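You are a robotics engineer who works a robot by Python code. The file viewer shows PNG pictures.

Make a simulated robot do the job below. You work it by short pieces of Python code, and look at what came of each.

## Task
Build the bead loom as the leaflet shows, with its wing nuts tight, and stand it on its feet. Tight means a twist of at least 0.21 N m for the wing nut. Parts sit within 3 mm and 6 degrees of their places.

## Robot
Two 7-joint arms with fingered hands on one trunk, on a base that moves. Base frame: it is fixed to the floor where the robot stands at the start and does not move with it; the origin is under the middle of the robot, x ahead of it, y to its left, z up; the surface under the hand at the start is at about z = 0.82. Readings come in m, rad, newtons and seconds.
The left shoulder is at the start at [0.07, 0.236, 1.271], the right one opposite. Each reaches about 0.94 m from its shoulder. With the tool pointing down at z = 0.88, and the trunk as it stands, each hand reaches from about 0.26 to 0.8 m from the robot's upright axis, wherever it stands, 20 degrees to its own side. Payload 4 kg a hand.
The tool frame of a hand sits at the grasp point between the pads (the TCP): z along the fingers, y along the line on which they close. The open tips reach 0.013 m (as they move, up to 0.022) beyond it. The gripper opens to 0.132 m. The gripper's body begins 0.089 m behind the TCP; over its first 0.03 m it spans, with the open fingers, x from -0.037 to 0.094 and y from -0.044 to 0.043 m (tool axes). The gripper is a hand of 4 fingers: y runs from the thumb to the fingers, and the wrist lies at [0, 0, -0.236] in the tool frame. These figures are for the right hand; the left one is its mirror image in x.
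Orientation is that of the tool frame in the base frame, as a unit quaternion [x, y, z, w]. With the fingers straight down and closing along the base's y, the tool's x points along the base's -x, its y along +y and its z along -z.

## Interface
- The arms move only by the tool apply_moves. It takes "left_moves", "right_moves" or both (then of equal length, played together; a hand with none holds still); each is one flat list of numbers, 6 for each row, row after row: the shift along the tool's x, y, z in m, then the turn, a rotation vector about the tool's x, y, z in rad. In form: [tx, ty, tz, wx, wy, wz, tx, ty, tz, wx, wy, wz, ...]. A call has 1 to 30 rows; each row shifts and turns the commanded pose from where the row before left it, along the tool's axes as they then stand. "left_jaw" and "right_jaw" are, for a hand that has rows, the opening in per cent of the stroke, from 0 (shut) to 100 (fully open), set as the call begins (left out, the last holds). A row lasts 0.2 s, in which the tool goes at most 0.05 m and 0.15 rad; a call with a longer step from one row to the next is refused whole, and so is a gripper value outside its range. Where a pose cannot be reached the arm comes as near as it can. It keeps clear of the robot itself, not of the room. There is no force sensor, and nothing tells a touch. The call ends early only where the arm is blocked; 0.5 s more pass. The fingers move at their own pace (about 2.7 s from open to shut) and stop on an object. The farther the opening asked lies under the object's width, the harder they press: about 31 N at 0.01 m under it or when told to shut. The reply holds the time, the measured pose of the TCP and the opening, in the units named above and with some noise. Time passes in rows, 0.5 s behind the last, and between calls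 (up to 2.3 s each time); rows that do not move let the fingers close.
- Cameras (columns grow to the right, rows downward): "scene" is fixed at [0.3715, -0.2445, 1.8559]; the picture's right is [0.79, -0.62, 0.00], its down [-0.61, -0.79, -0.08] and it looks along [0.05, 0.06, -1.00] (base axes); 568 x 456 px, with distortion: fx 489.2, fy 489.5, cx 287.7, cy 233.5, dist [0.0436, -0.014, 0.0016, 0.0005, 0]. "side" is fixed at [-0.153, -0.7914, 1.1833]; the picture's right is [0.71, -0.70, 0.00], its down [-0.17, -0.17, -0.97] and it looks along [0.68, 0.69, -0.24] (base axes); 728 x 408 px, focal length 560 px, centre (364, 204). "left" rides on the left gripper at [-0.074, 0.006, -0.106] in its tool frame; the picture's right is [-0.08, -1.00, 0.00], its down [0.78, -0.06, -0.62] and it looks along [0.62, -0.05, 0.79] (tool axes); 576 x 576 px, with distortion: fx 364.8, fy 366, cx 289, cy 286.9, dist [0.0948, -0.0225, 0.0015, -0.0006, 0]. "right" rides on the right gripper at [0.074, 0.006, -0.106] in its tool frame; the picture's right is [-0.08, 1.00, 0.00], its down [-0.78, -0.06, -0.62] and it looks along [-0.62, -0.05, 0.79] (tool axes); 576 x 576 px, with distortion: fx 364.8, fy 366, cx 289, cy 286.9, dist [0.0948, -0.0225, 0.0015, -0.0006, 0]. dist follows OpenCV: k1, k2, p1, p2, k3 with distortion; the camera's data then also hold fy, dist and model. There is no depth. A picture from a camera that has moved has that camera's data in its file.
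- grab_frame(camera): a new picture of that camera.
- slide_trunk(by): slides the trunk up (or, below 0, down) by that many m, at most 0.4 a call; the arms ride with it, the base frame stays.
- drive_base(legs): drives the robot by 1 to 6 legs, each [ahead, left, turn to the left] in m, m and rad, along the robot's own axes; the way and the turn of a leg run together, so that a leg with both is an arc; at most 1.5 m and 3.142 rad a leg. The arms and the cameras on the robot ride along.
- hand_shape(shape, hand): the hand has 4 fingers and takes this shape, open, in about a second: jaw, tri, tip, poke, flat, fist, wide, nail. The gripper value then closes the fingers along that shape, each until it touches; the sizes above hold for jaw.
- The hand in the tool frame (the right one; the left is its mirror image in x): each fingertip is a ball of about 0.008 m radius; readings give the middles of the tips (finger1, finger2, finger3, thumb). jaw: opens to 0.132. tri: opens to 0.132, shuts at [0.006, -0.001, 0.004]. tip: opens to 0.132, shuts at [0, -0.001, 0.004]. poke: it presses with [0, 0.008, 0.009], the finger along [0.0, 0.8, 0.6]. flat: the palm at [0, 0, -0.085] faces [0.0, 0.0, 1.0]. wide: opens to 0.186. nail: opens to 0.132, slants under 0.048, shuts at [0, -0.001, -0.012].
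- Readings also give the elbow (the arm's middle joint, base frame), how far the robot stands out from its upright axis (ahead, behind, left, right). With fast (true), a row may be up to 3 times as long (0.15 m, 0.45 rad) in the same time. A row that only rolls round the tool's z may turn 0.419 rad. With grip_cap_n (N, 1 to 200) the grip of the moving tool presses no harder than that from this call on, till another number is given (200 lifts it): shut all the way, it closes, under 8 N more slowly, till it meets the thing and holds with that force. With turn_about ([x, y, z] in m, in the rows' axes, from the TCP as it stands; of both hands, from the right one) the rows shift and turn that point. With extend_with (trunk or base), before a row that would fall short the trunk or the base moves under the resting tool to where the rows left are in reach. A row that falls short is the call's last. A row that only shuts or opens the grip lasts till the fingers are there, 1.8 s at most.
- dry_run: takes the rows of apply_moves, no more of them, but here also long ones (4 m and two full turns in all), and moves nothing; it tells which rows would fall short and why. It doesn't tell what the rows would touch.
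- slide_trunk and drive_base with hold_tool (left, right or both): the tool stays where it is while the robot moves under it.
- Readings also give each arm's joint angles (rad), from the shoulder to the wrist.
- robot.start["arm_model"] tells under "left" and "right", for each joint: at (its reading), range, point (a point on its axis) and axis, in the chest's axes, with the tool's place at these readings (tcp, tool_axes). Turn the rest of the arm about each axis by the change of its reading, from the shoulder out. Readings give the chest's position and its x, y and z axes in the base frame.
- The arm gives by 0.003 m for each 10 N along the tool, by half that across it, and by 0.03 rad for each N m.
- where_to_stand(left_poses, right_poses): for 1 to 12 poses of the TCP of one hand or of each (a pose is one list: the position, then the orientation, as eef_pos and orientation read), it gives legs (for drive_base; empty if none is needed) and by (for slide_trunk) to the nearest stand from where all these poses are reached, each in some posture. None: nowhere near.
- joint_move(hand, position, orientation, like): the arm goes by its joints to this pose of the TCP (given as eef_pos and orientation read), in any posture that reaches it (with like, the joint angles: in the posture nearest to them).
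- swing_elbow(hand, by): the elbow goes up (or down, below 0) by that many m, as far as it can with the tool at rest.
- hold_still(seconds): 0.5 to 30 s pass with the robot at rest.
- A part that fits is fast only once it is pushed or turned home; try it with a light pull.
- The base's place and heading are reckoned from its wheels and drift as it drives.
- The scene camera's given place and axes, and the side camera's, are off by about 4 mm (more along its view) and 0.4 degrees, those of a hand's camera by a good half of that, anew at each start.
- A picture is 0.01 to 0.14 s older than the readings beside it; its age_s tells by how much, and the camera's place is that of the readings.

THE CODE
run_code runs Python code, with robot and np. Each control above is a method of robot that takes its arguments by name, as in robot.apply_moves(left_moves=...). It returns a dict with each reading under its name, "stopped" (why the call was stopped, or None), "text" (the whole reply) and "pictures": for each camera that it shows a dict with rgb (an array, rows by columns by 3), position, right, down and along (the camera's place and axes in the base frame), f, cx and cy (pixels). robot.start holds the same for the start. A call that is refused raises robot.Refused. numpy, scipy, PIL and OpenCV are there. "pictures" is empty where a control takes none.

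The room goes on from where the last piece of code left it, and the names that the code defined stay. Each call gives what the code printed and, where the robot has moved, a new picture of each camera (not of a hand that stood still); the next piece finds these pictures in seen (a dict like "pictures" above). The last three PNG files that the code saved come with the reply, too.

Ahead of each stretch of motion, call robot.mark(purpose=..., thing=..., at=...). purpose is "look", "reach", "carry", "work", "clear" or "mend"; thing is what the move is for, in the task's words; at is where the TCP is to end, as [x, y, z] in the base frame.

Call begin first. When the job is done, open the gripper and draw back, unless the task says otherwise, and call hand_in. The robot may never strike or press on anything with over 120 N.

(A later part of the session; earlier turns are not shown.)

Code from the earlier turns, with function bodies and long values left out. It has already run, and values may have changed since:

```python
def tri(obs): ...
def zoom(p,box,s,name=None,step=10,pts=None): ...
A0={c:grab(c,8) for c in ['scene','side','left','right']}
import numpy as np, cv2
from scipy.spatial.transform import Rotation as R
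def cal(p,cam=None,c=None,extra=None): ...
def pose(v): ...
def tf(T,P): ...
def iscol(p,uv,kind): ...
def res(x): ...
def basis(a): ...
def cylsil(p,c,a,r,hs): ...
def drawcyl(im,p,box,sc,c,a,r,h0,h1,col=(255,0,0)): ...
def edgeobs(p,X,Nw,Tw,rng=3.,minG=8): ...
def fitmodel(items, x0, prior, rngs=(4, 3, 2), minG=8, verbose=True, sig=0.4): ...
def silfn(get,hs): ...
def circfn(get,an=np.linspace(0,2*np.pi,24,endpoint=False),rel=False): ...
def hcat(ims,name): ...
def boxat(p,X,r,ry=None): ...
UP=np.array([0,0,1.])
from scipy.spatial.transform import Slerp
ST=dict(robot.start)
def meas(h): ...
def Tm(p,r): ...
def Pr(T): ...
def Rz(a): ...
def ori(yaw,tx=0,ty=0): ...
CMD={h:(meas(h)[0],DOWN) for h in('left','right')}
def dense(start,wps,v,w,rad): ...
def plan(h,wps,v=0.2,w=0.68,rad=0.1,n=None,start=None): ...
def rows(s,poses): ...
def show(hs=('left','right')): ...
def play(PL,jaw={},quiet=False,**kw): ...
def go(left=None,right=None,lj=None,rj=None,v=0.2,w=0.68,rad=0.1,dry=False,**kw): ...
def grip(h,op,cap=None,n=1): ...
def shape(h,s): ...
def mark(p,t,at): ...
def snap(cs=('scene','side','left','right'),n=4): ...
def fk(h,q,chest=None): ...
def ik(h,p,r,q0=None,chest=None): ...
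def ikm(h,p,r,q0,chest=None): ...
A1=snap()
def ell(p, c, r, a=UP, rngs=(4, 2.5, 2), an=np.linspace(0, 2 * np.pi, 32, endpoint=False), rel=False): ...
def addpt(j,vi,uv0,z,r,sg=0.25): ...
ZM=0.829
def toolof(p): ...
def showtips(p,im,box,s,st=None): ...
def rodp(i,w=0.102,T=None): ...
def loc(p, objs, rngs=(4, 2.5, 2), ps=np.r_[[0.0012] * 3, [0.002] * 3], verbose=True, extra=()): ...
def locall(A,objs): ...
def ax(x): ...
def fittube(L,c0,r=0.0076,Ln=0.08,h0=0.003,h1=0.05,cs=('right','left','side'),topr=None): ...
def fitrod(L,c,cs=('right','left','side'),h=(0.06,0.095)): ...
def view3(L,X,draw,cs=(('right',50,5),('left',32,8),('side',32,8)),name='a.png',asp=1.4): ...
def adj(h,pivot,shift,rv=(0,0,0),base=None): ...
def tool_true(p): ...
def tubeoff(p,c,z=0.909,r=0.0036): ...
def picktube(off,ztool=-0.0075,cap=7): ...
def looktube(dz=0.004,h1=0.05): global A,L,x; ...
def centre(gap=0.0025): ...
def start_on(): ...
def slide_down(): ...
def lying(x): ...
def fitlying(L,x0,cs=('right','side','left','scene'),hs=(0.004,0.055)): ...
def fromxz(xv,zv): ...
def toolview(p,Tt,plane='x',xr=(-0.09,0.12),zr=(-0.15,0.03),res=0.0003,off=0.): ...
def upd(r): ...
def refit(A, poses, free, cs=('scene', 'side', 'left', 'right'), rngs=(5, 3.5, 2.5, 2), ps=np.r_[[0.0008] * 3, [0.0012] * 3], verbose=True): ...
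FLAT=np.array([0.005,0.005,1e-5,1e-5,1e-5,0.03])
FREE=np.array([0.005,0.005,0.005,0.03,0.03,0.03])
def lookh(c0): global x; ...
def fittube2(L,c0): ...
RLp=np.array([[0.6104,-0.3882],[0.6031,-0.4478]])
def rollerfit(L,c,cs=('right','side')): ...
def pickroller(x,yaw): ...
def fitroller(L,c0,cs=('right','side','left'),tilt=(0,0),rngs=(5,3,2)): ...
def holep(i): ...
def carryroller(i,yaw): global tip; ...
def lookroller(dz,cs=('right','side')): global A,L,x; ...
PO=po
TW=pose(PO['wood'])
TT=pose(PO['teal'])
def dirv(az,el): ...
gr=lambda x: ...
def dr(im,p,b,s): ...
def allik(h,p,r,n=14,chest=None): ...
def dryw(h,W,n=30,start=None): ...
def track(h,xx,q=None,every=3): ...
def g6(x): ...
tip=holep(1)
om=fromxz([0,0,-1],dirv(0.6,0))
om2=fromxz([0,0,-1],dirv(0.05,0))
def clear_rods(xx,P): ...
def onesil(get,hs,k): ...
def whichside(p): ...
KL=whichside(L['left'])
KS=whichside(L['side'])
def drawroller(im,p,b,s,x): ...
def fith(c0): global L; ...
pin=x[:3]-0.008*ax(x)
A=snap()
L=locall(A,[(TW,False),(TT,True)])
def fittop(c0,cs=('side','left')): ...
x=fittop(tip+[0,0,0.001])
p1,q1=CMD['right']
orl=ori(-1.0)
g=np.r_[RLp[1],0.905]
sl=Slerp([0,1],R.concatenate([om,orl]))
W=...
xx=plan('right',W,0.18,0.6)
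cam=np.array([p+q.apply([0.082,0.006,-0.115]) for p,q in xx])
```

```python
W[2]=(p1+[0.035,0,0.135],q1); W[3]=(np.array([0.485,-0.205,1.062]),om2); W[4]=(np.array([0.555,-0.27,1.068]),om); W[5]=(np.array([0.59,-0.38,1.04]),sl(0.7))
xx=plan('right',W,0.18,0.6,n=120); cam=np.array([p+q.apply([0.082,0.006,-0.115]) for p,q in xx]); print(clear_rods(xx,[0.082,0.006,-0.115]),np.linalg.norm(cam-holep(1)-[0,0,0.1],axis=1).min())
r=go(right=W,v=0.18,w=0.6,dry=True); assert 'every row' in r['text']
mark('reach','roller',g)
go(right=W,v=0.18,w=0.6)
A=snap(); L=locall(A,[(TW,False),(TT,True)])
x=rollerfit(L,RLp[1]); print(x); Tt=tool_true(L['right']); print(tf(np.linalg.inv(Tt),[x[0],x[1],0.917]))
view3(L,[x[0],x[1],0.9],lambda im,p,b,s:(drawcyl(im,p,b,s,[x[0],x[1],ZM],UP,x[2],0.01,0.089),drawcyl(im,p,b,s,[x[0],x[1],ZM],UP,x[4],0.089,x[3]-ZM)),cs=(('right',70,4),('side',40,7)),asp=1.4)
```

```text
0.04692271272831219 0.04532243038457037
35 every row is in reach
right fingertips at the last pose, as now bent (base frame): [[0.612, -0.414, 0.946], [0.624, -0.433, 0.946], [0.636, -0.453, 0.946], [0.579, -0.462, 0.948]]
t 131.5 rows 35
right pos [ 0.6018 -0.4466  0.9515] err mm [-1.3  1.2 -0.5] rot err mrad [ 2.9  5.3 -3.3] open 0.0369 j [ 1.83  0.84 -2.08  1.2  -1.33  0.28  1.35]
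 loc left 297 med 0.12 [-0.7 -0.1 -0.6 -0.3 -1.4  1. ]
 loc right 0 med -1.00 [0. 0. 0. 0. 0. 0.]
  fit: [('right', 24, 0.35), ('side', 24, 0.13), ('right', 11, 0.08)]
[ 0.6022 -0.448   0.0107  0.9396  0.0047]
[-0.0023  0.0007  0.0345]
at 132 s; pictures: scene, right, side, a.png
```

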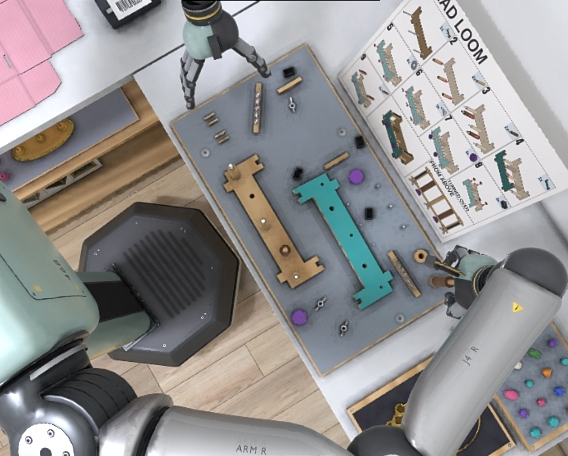

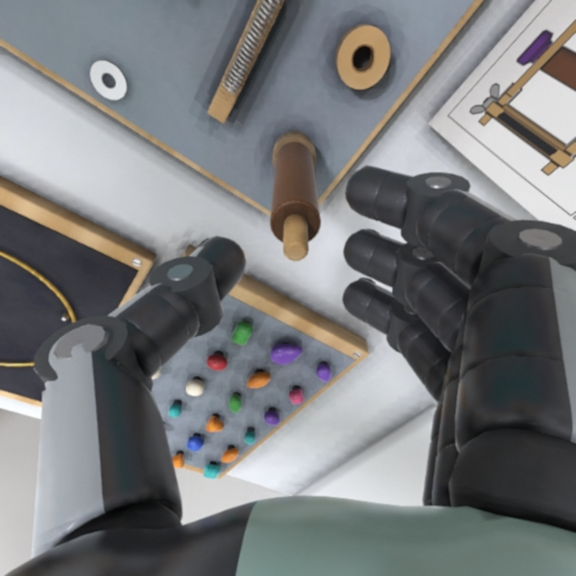

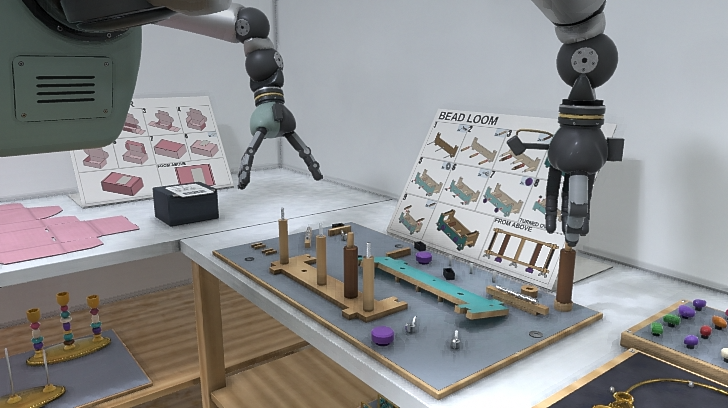

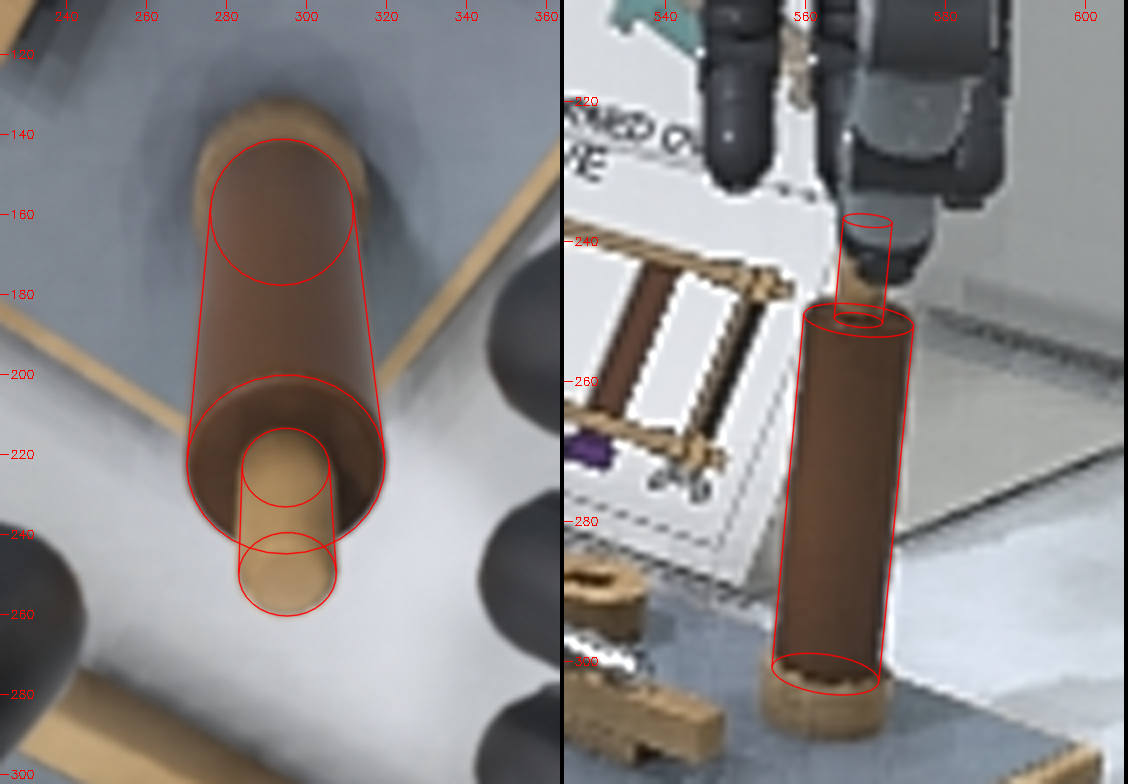

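```python
p0,q0=CMD['right']; g=p0+q0.apply([-0.002,0.0005,0]); g[2]=0.900
go(right=[(g+[0,0,0.015],q0,0.08),(g,q0,0.04)])
grip('right',0,cap=7,n=1)
Ag=snap(('right',))
go(right=[(g+[0,0,0.005],q0)],v=0.03)
r=robot.hold_still(seconds=2); upd(r); print(np.array(ST['right_fingertips']))
A=snap()
box=np.array([220,130,380,380]); hcat([zoom(Ag['right'],box,3.5,None,20),zoom(A['right'],box,3.5,None,20),zoom(A['side'],np.array([535,200,605,320]),6,None,20)],'a.png')
```

```text
t 133.2 rows 6
right pos [ 0.6035 -0.4471  0.8992] err mm [-1.1  2.1 -0.8] rot err mrad [ 2.9  5.3 -3.3] open 0.0369 j [ 1.71  0.82 -2.08  1.15 -1.24  0.25  1.35]
t 134.7 rows 1
right pos [ 0.6036 -0.4473  0.8994] err mm [-1.   1.9 -0.6] rot err mrad [ 2.9  5.3 -3.3] open 0.0141 j [ 1.72  0.82 -2.08  1.15 -1.24  0.25  1.35]
[[ 0.0226  0.012   0.0064]
 [-0.0003  0.0187  0.0053]
 [-0.0236  0.0083  0.0042]
 [ 0.0012 -0.0198  0.0044]]
t 135.6 rows 2
right pos [ 0.6029 -0.4465  0.9038] err mm [-1.7  2.7 -1.2] rot err mrad [ 2.9  5.3 -3.3] open 0.0078 j [ 1.72  0.82 -2.07  1.16 -1.25  0.25  1.35]
[[ 0.0232  0.001   0.0048]
 [ 0.0003  0.0183  0.0056]
 [-0.0234 -0.001   0.0047]
 [ 0.     -0.0147  0.0028]]
at 138 s; pictures: scene, right, side, a.png
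```

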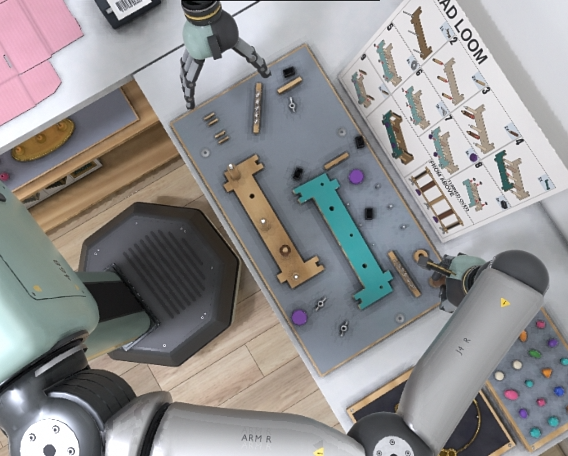

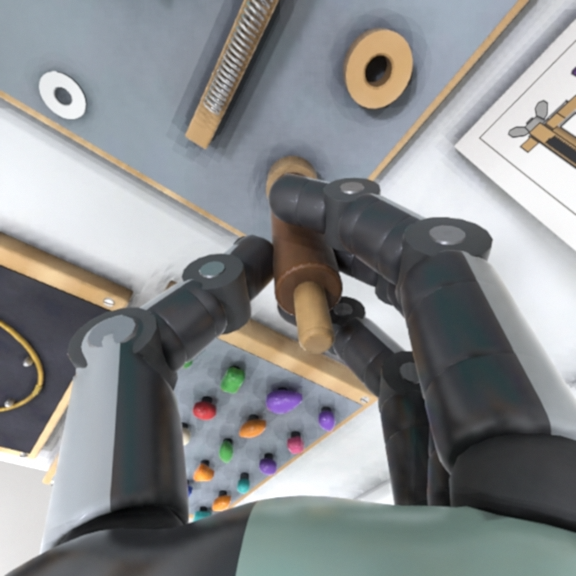

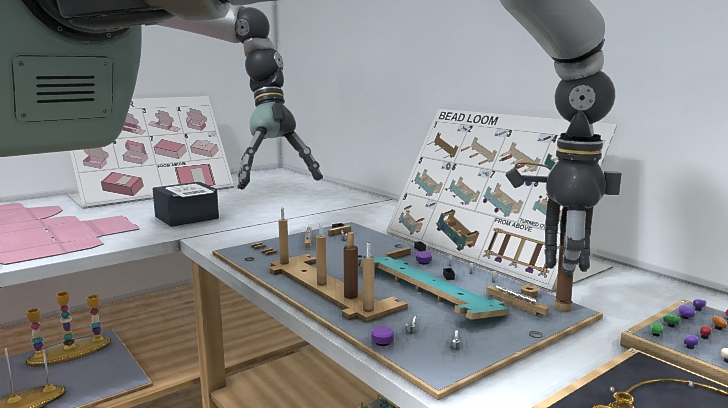

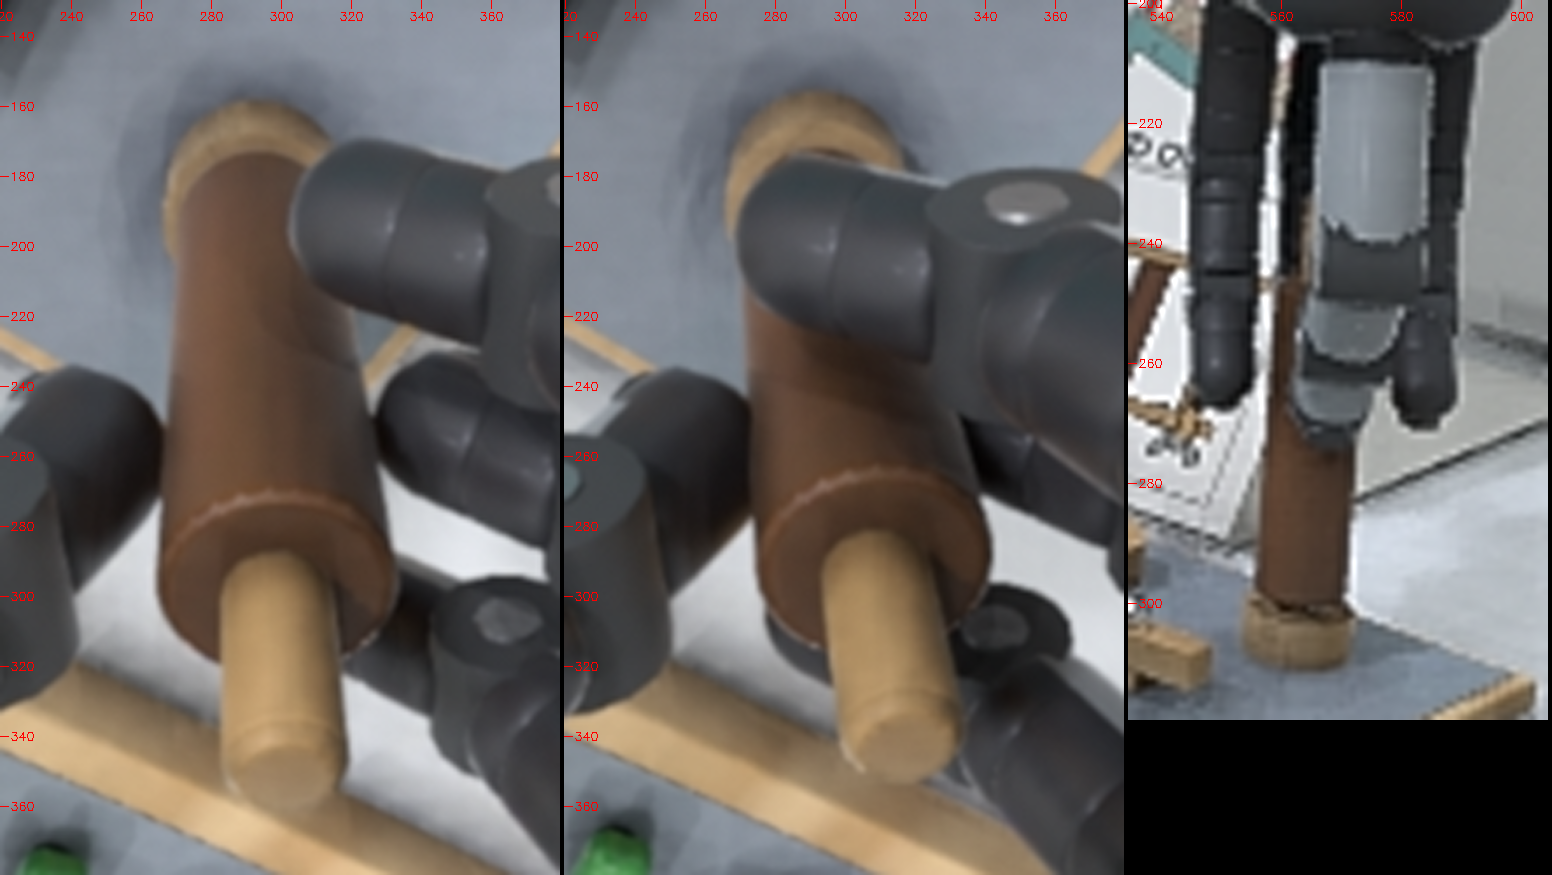

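```python
p0,q0=CMD['right']; p1=p0+q0.apply([0,-0.003,0])
go(right=[(p1,q0,0.015),(p1+[0,0,0.035],q0,0.04)])
print(np.array(ST['right_fingertips']))
A=snap(); L=locall(A,[(TW,False),(TT,True)])
def fitroller(L,c0,cs=('side',),tilt=(0,0),rngs=(5,3,2)):
    g=lambda x:(x[:3],ax(x),0.0107); it=[]
    for c in cs:
        it.append((L[c],silfn(g,np.linspace(0.003,0.04,14)))); it.append((L[c],circfn(g,np.r_[-1.2,-1,-0.8,0.8,1,1.2],True)))
    it.append((L['right'],circfn(lambda x:(x[:3]+ax(x)*0.079,ax(x),0.0107),np.linspace(-2.0,2.0,15),True)))
    it.append((L['right'],silfn(g,np.linspace(0.062,0.076,6))))
    it.append((L['right'],silfn(lambda x:(x[:3],ax(x),0.0048),np.linspace(0.084,0.096,6))))
    return np.r_[fitmodel(it,np.r_[c0,tilt],[0.003,0.003,0.002,0.05,0.05],rngs=rngs),0.0107]
Tt=tool_true(L['right']); x=fitroller(L,tf(Tt,[0.001,0.001,0.0585]),rngs=(8,5,3,2)); print(x)
Ti=np.linalg.inv(Tt); rb=tf(Ti,x[:3]); ra=Ti[:3,:3]@ax(x); print(rb,ra)
view3(L,x[:3]+[0,0,0.06],lambda im,p,b,s:drawroller(im,p,b,s,x),cs=(('right',75,4),('side',35,8)),asp=1.5)
```

```text
t 139.2 rows 7
right pos [ 0.6009 -0.4492  0.938 ] err mm [-1.2  1.6 -2. ] rot err mrad [ 4.6  4.3 -3.3] open 0.0079 j [ 1.79  0.85 -2.06  1.19 -1.32  0.26  1.34]
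[[ 0.0232  0.001   0.0048]
 [ 0.0001  0.0204  0.0063]
 [-0.0234 -0.001   0.0047]
 [ 0.     -0.0147  0.0028]]
 loc left 297 med 0.12 [-0.7 -0.1 -0.4 -0.4 -1.6  0.9]
 loc right 0 med -1.00 [0. 0. 0. 0. 0. 0.]
  fit: [('side', 28, 0.14), ('side', 6, 0.09), ('right', 9, 0.67), ('right', 3, 0.62), ('right', 5, 1.1)]
[ 0.5986 -0.4496  0.8793  0.0246  0.0238  0.0107]
[-0.0005 -0.0015  0.0591] [ 0.0152  0.0342 -0.9993]
at 139 s; pictures: scene, right, side, a.png
```

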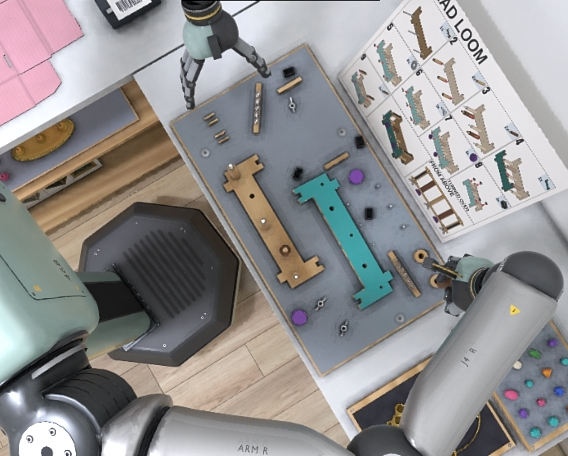

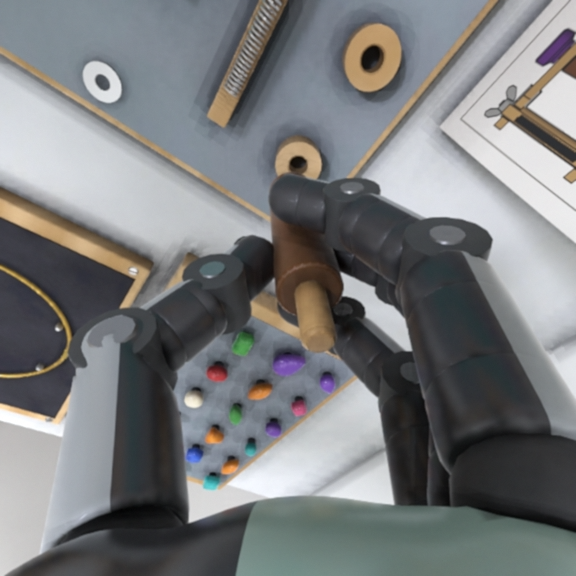

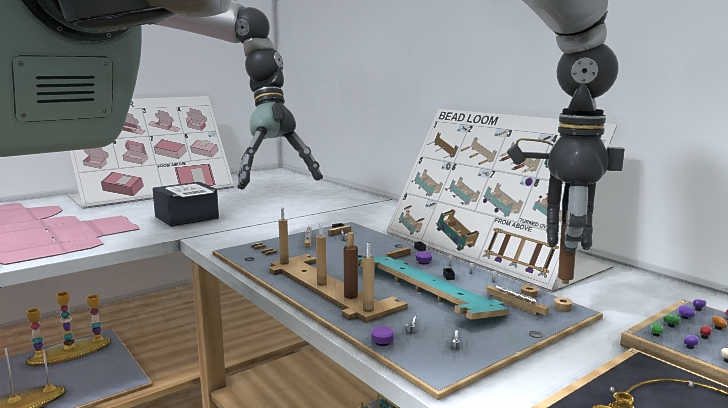

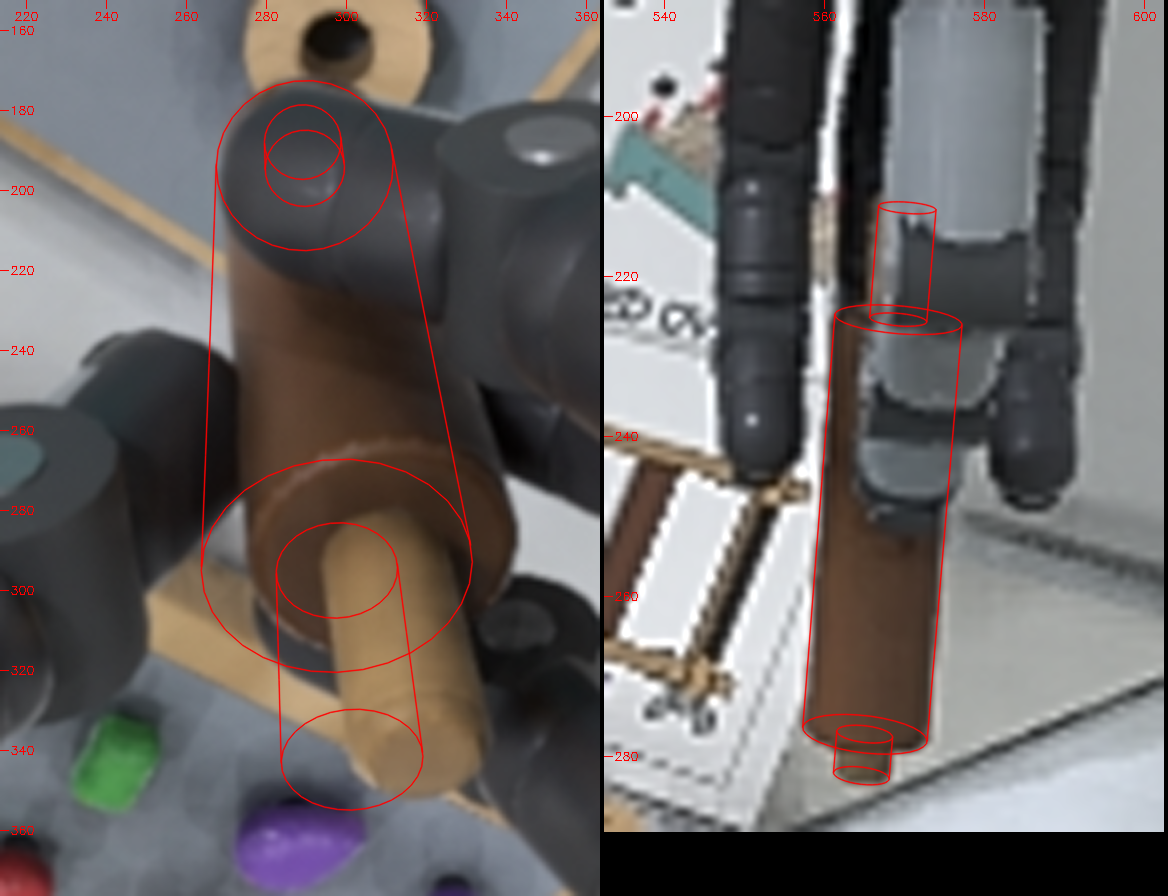

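```python
def fitroller_t(L,rb,ra,cs=('side',),rngs=(4,3,2)):
    Tt=tool_true(L['right']); a=Tt[:3,:3]@np.array(ra); x=fitroller(L,tf(Tt,rb),cs,a[:2]/a[2],rngs)
    Ti=np.linalg.inv(Tt); return x,tf(Ti,x[:3]),Ti[:3,:3]@ax(x)
x,rb,ra=fitroller_t(L,[-0.0005,-0.001,0.059],[0.028,0.072,-1]); print(x,rb,ra)
view3(L,x[:3]+[0,0,0.06],lambda im,p,b,s:drawroller(im,p,b,s,x),cs=(('right',75,4),('side',35,8)),asp=1.5)
```

```text
fit: [('side', 28, 0.19), ('side', 6, 0.18), ('right', 14, 0.37), ('right', 12, 0.53), ('right', 12, 0.21)]
[ 0.5995 -0.4499  0.879   0.0419  0.0706  0.0107] [-0.0013 -0.0008  0.0594] [ 0.0451  0.0738 -0.9963]
at 139 s; pictures: a.png
```

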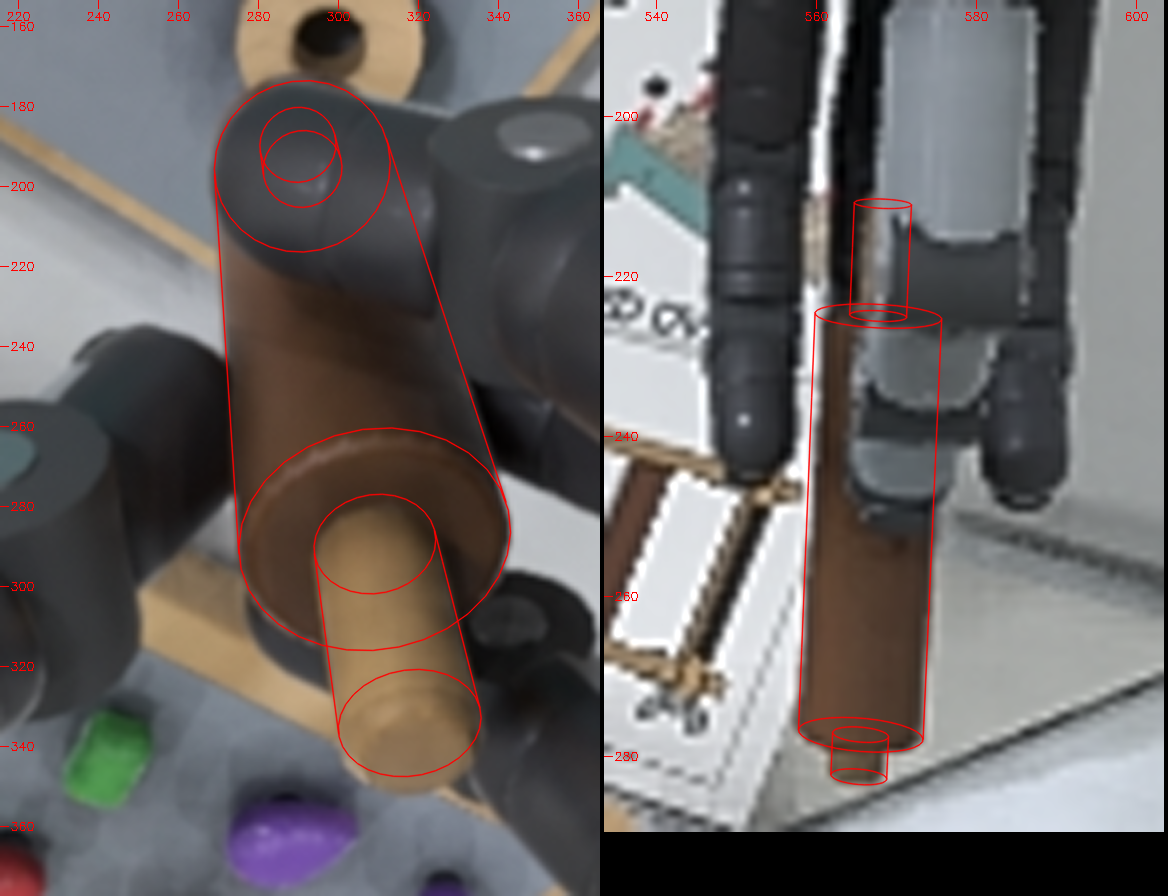

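```python
ra=np.array([0.028,0.074,-1]); ra/=np.linalg.norm(ra)
tip=holep(-1); q=ori(-1.02); q=R.from_rotvec(np.cross(q.apply(ra),UP))*q
t=tip+[0,0,0.008+0.006]-q.apply(rb); p0,q0=CMD['right']
W=[(p0+[-0.015,0.02,0.025],q0,0.06),(t+0.07*TW[:3,1]+[0,0,0.055],q),(t+0.006*TW[:3,1]+[0,0,0.05],q,0.08),(t+[0,0,0.015],q,0.07),(t,q,0.04)]
r=go(right=W,v=0.1,rad=0.18,dry=True); assert 'every row' in r['text']
mark('carry','roller',t-[0,0,0.014])
go(right=W,v=0.1,rad=0.18); print(np.array(ST['right_fingertips']))
def lookroller():
    global A,L,x,rb,ra
    A=snap(); L=locall(A,[(TW,False),(TT,True)]); x,rb,ra=fitroller_t(L,rb,ra,('side','left')); print('roller',x,rb,ra,'pin off mm',(x[:3]-0.008*ax(x)-tip)*1000)
    view3(L,tip+[0,0,0.035],lambda im,p,b,s:(drawroller(im,p,b,s,x),drawcyl(im,p,b,s,tip,UP,0.005,0,0.0001,(0,255,0))),cs=(('right',80,3),('left',35,7),('side',35,7)),asp=1.6)
lookroller()
```

```text
32 every row is in reach
right fingertips at the last pose, as now bent (base frame): [[0.397, -0.055, 0.908], [0.425, -0.065, 0.907], [0.419, -0.095, 0.907], [0.395, -0.083, 0.908]]
t 147.0 rows 32
right pos [ 0.4067 -0.0762  0.9115] err mm [-1.8  0.4 -0.1] rot err mrad [3.  9.3 1.7] open 0.0074 j [ 1.75  0.46 -1.94  2.15 -1.18 -0.07  2.68]
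[[ 0.0232  0.001   0.0048]
 [-0.0002  0.0182  0.0043]
 [-0.0234 -0.001   0.0047]
 [-0.0004 -0.0156  0.003 ]]
 loc left 268 med 0.11 [ 0.5  0.7 -1.6 -1.  -0.3  0.7]
 loc right 194 med 0.07 [ 0.5  1.   0.4  0.1 -0.3 -2.6]
  fit: [('side', 28, 0.24), ('side', 6, 0.16), ('left', 28, 0.19), ('left', 6, 0.33), ('right', 14, 0.24), ('right', 12, 0.71), ('right', 12, 0.75)]
roller [ 0.4087 -0.0731  0.8522 -0.0063 -0.0163  0.0107] [-0.001  -0.0004  0.0601] [ 0.0251  0.0527 -0.9983] pin off mm [-2.5567  1.4386  5.9048]
at 147 s; pictures: scene, right, side, a.png
```

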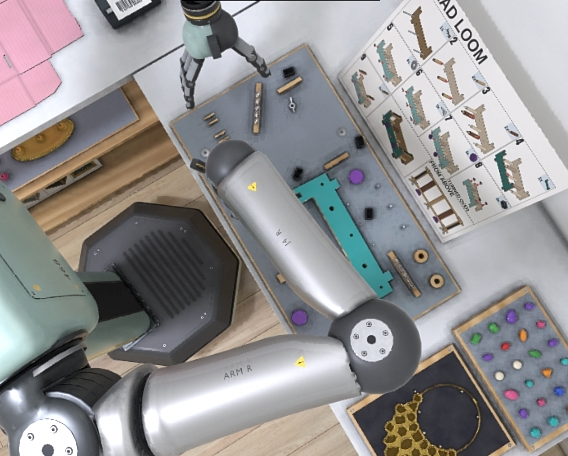

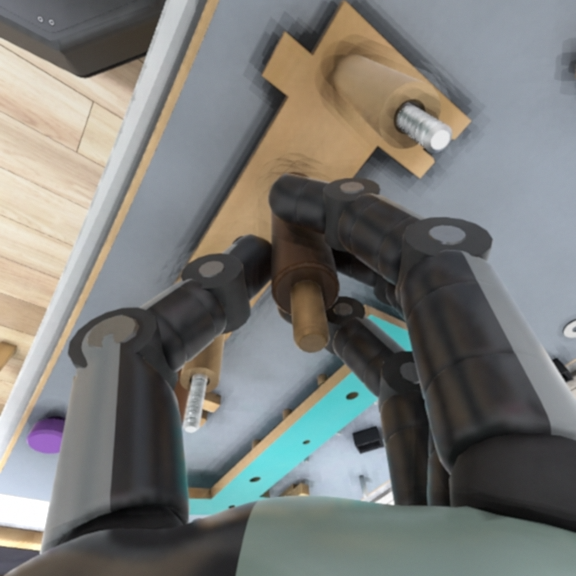

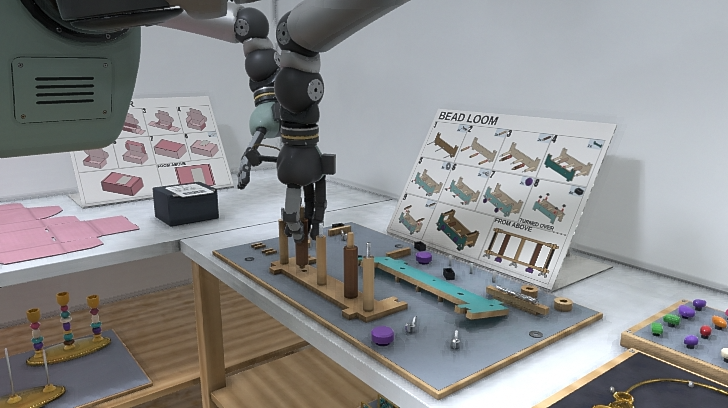

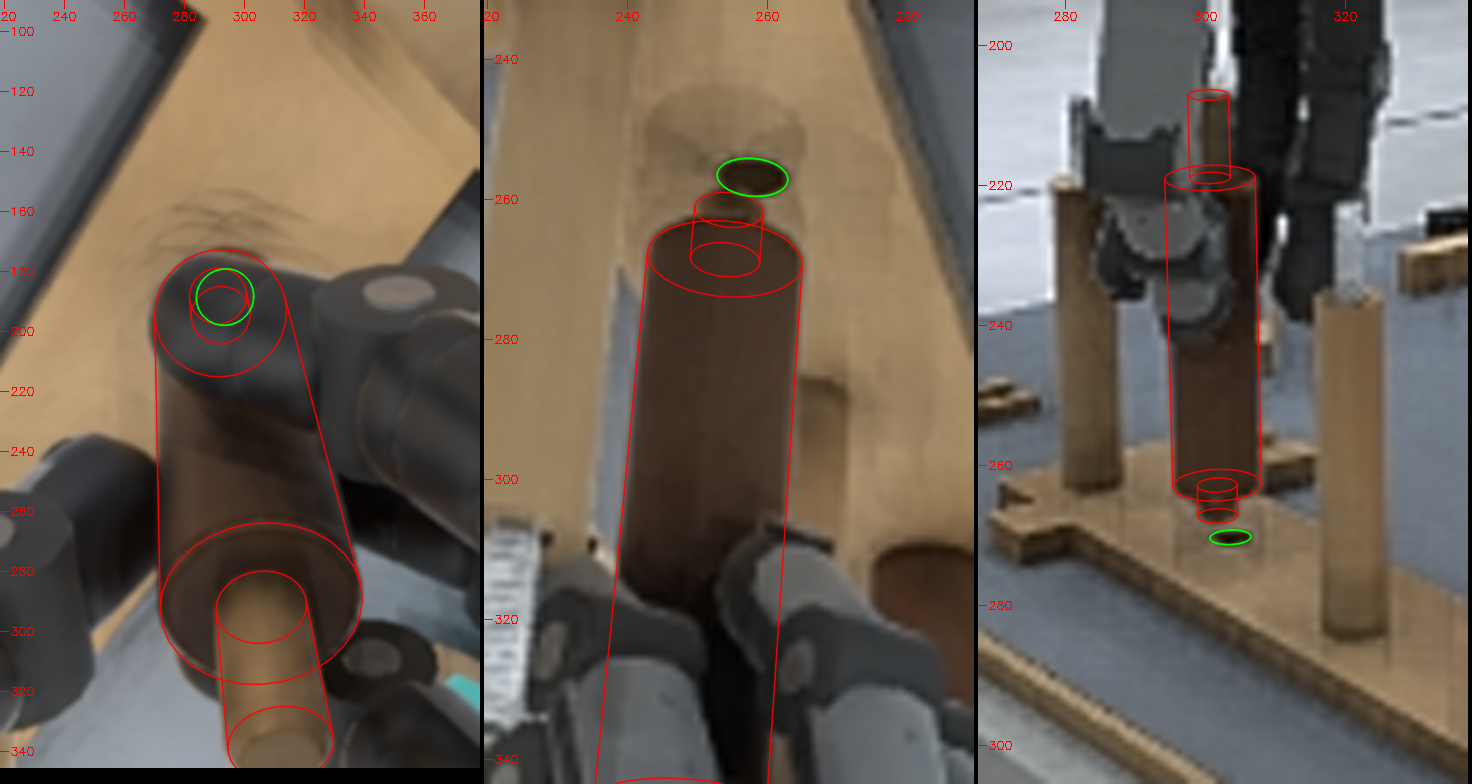

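```python
pin=x[:3]-0.008*ax(x)
go(right=[adj('right',pin,tip+[0,0,0.002]-pin,np.cross(ax(x),UP))],v=0.02)
lookroller()
```

```text
t 148.1 rows 3
right pos [ 0.4105 -0.0769  0.9079] err mm [-0.9  0.   0.2] rot err mrad [ 1.1 -0.7  3.9] open 0.0074 j [ 1.74  0.44 -1.95  2.14 -1.19 -0.07  2.68]
 loc left 268 med 0.11 [ 0.6  0.7 -1.7 -0.9 -0.5  0.5]
 loc right 203 med 0.09 [ 1.   0.7 -0.7  2.  -1.1 -2.3]
  fit: [('side', 28, 0.15), ('side', 6, 0.09), ('left', 28, 0.2), ('left', 6, 0.13), ('right', 14, 0.26), ('right', 12, 0.6), ('right', 12, 0.94)]
roller [ 0.4123 -0.0739  0.8482 -0.0151 -0.0066  0.0107] [-0.0007  0.0002  0.0599] [ 0.0228  0.044  -0.9988] pin off mm [1.1232 0.5053 1.9888]
at 148 s; pictures: scene, right, side, a.png
```

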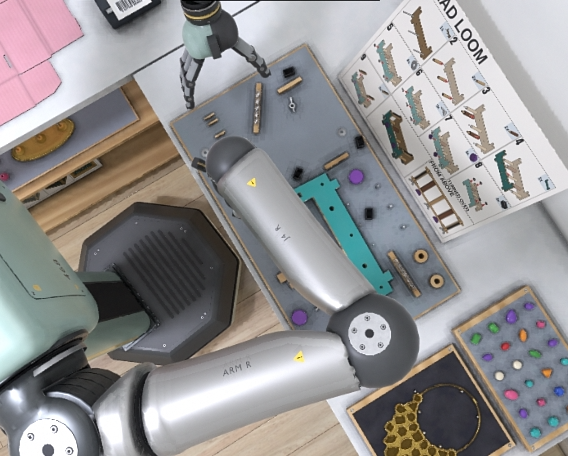

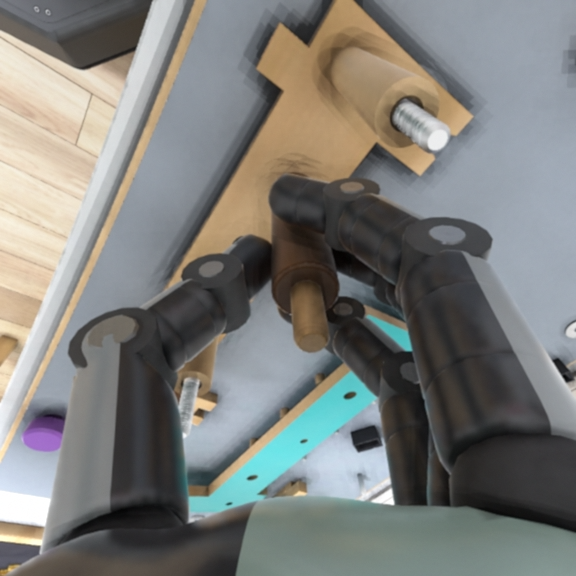

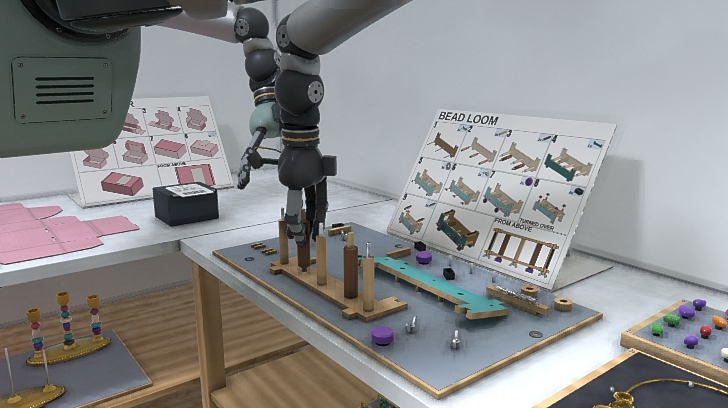

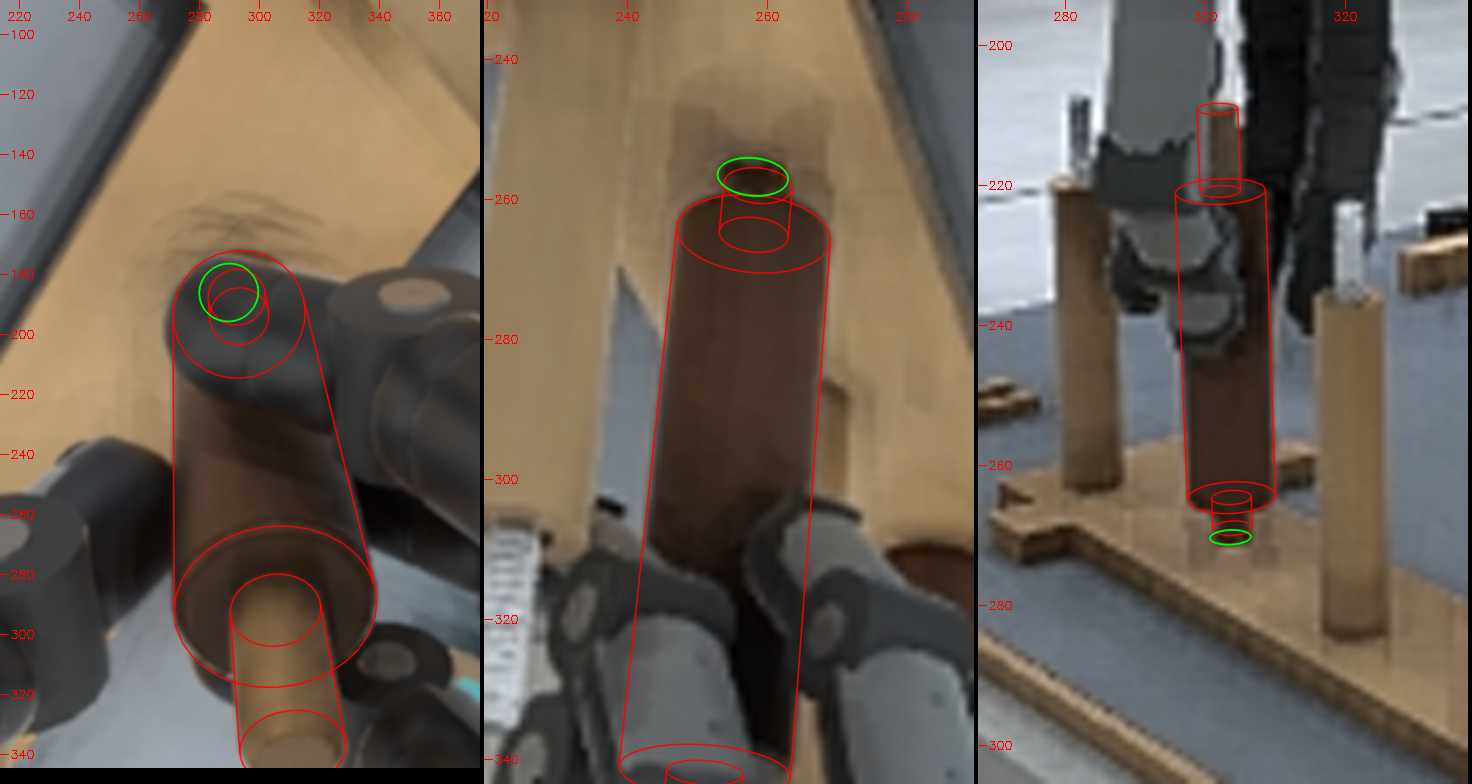

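```python
p1,q1=CMD['right']; p1=p1+[-0.0008,-0.0003,0]
play({'right':[(p1-[0,0,d],q1) for d in(0.0005,0.002,0.004,0.006,0.008,0.0098)]})
lookroller()
```

```text
t 149.5 rows 6
right pos [ 0.4097 -0.0751  0.8984] err mm [-0.9  2.1  0.5] rot err mrad [ 1.1 -0.7  3.9] open 0.0074 j [ 1.72  0.44 -1.96  2.13 -1.18 -0.1   2.67]
 loc left 258 med 0.12 [ 0.7  0.7 -1.6 -0.9 -0.6  0.7]
 loc right 177 med 0.07 [ 0.1  0.4  0.3  0.7 -0.9 -2.2]
  fit: [('side', 28, 0.17), ('side', 6, 0.11), ('left', 28, 0.15), ('left', 6, 0.22), ('right', 14, 0.75), ('right', 12, 0.78), ('right', 12, 0.64)]
roller [ 0.4114 -0.0744  0.8394 -0.0098  0.0144  0.0107] [-0.0016 -0.0006  0.0598] [ 0.0369  0.0589 -0.9976] pin off mm [ 0.1711 -0.0841 -6.9043]
at 150 s; pictures: scene, right, side, a.png
```

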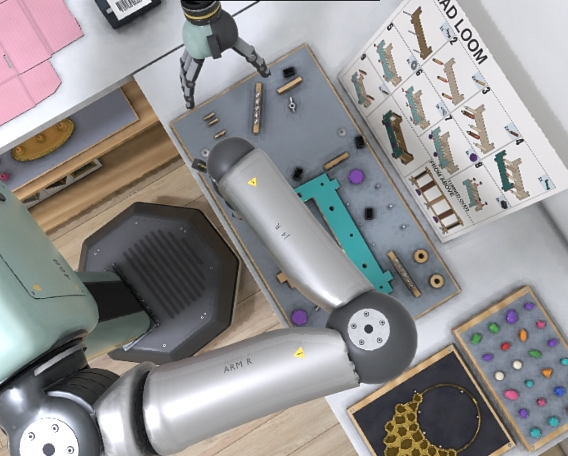

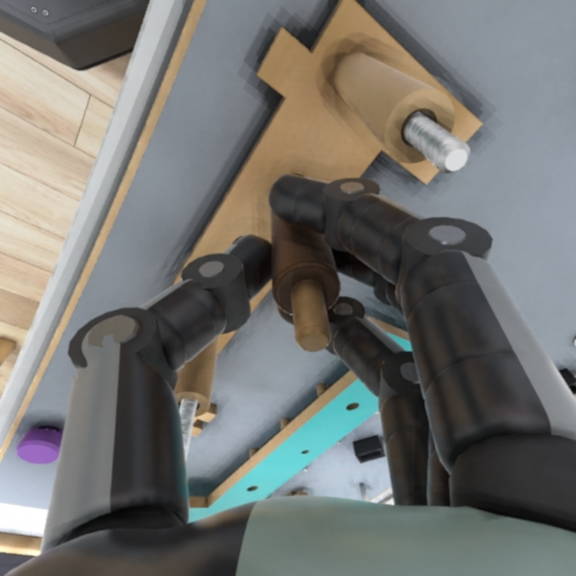

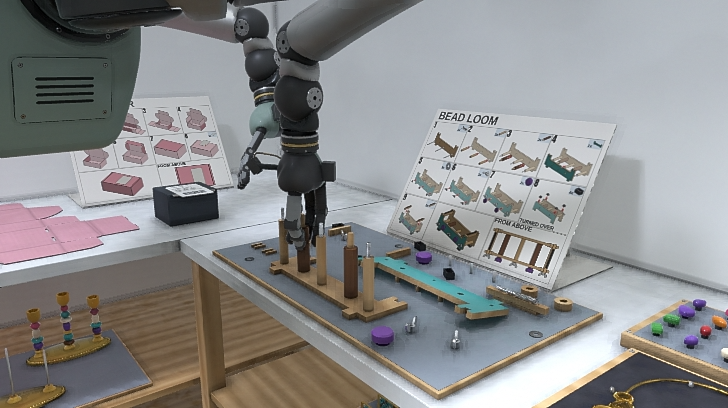

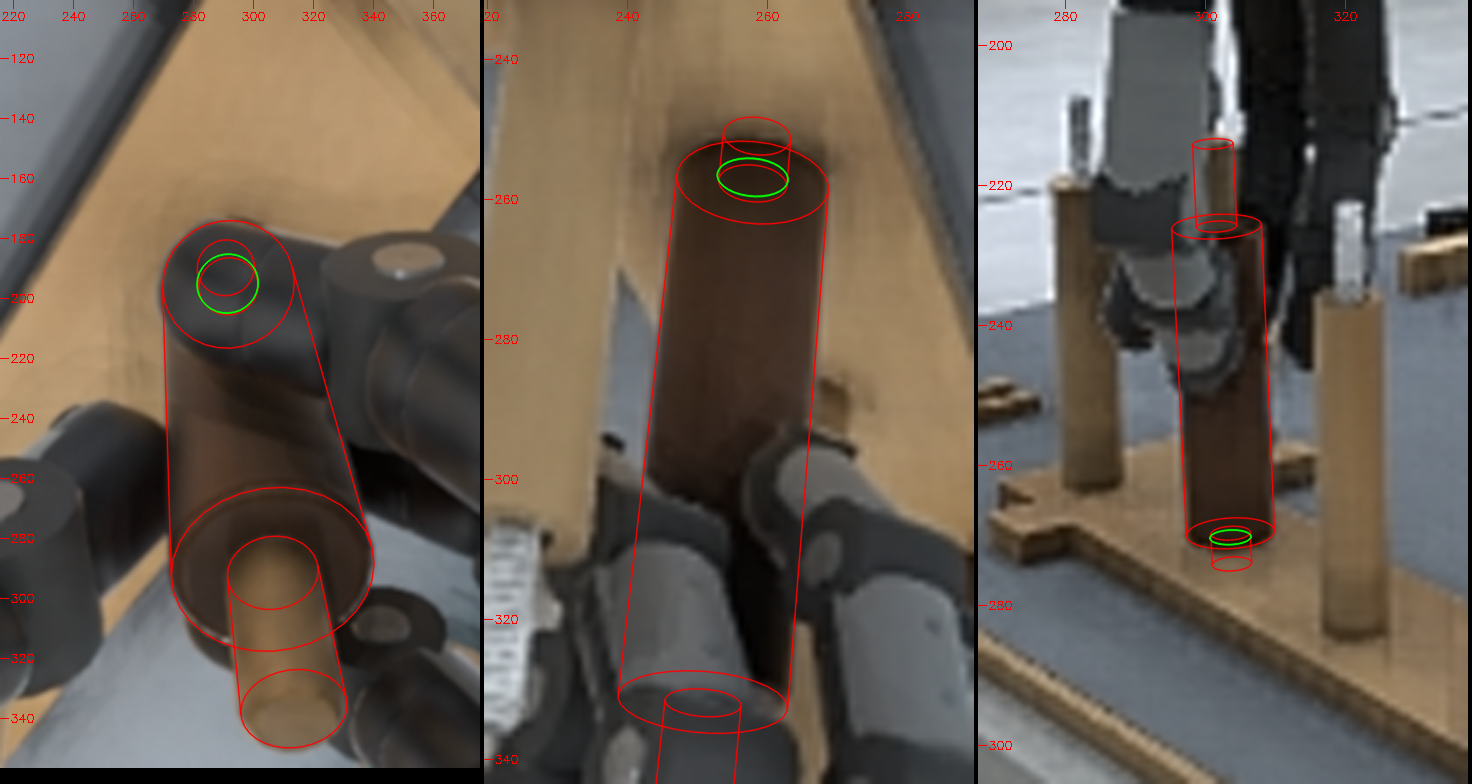

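```python
p1,q1=CMD['right']
mark('clear','roller',p1+[0,0,0.065])
grip('right',0.036)
uT,vT,wT=TT[:3,0],TT[:3,1],TT[:3,2]
qt=fromxz(np.cross(-vT,-wT),-wT); print(qt.as_matrix())
gt=tf(TT,[-0.0026,0.024,-0.0045])-qt.apply([0,0,0.0045])
mark('reach','teal side',gt)
go(right=[(p1+[0,0,0.068],q1,0.1)])
W=[(p1+[0.04,-0.04,0.085],q1),(gt+wT*0.08,qt),(gt+wT*0.03,qt,0.08)]
go(right=W,rj=0.062,v=0.15); print(np.array(ST['right_fingertips']))
A=snap(); L,po=refit(A,{'wood':(PO['wood'],False),'teal':(PO['teal'],True)},{'wood':FLAT,'teal':FREE})
Tt=tool_true(L['right']); print('tips in teal frame',tf(np.linalg.inv(pose(po['teal']))@Tt,np.array(ST['right_fingertips'])))
```

```text
t 151.2 rows 1
right pos [ 0.4098 -0.0752  0.8984] err mm [-0.8  2.   0.5] rot err mrad [ 1.1 -0.7  3.9] open 0.0383 j [ 1.72  0.44 -1.96  2.13 -1.18 -0.1   2.67]
[[ 0.0228  0.0258  0.0049]
 [ 0.0005  0.0293  0.0055]
 [-0.0228  0.0259  0.0042]
 [-0.0004 -0.0281  0.0035]]
[[ 0.1499  0.9722 -0.1801]
 [ 0.9887 -0.1484  0.0218]
 [-0.0056 -0.1813 -0.9834]]
t 152.7 rows 5
right pos [ 0.4085 -0.0783  0.9668] err mm [-2.1 -1.1  0.9] rot err mrad [ 2.9 -1.6  2.1] open 0.0368 j [ 1.86  0.47 -1.86  2.2  -1.25  0.06  2.73]
t 155.8 rows 13
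right pos [ 0.5213 -0.2683  0.8751] err mm [-1.1  0.1  0.2] rot err mrad [ 7.4  2.7 -3.2] open 0.0612 j [ 1.72  0.66 -2.11  1.54 -1.23  0.29  2.58]
[[ 0.0238  0.0387  0.0049]
 [ 0.0002  0.0397  0.0048]
 [-0.023   0.0392  0.0045]
 [ 0.0006 -0.0398  0.003 ]]
  [('scene', 'wood', 147, 0.06), ('scene', 'teal', 80, 0.08), ('side', 'wood', 112, 0.06), ('side', 'teal', 164, 0.12), ('left', 'wood', 80, 0.17), ('left', 'teal', 185, 0.11), ('right', 'wood', 38, 0.12), ('right', 'teal', 151, 0.13)]
   wood [ 0.3769 -0.1385  0.8382  0.0001  0.0001 -1.6975] moved [-0.   0.1 -0.   0.   0.   0.4]
   teal [ 0.5405 -0.2687  0.8412  0.1814  0.0056  1.4187] moved [-0.2  0.   0.2 -0.9 -0.  -1.2]
tips in teal frame [[ 0.0216 -0.0138  0.0245]
 [-0.002  -0.0148  0.0245]
 [-0.0252 -0.0143  0.0247]
 [-0.0017  0.0647  0.0267]]
at 156 s; pictures: scene, right, side
```

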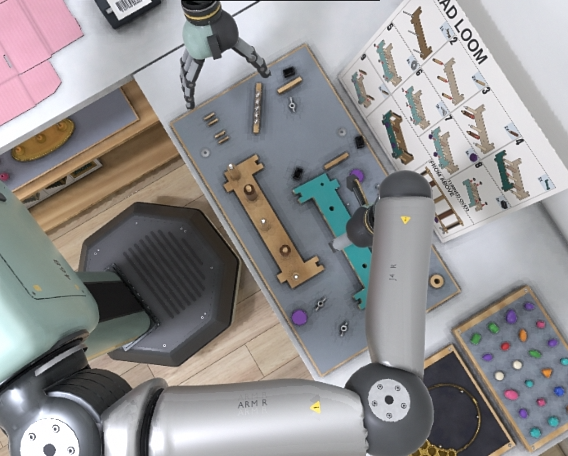

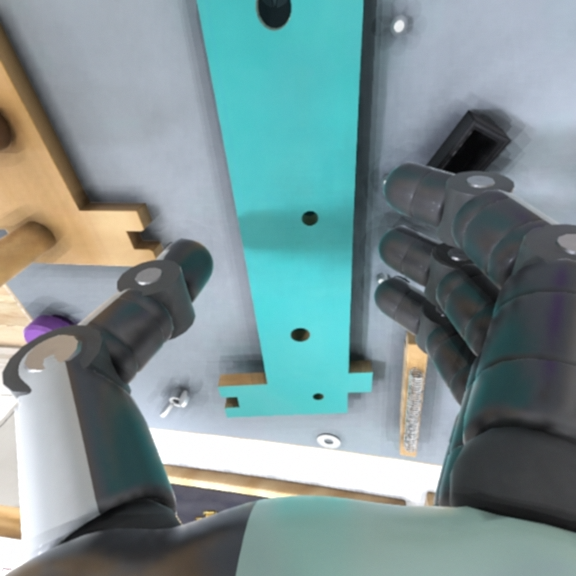

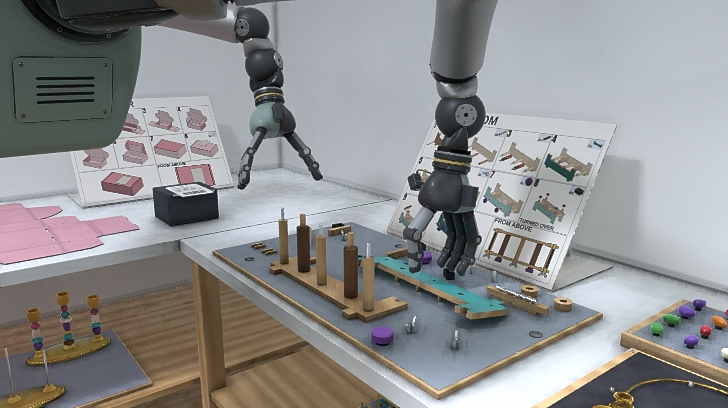

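```python
PO=po; TW=pose(PO['wood']); TT=pose(PO['teal']); Ti=np.linalg.inv(TT)
V0={c:cal(A0[c]) for c in A0}; V1={c:cal(A1[c]) for c in A1}
pins=[tri([(V1['right'],(294.3,54.3)),(V0['left'],(498.7,111.3)),(L['right'],(399,24))]),tri([(V1['right'],(223.2,60.6)),(V0['left'],(550.3,121))]),tri([(V1['right'],(152.5,65.6)),(L['right'],(383,280)),(V0['side'],(464,290))])]
print(pins); print(tf(Ti,[p[0] for p in pins]))
```

```text
[(array([ 0.5607, -0.2105,  0.8319]), [array([-0.6,  0.6]), array([-0.4,  0.5]), array([ 0.6, -1.5])]), (array([ 0.555 , -0.2602,  0.8319]), [array([-0.2,  0.9]), array([-0.6,  0.5])]), (array([ 0.5489, -0.3096,  0.8322]), [array([0.2, 0.4]), array([-1.4, -0.9]), array([ 0.3, -0.1])])]
[[ 0.0606 -0.0126 -0.0068]
 [ 0.0107 -0.0145 -0.0067]
 [-0.0391 -0.0158 -0.0064]]
at 156 s; pictures: none, as the robot has not moved
```

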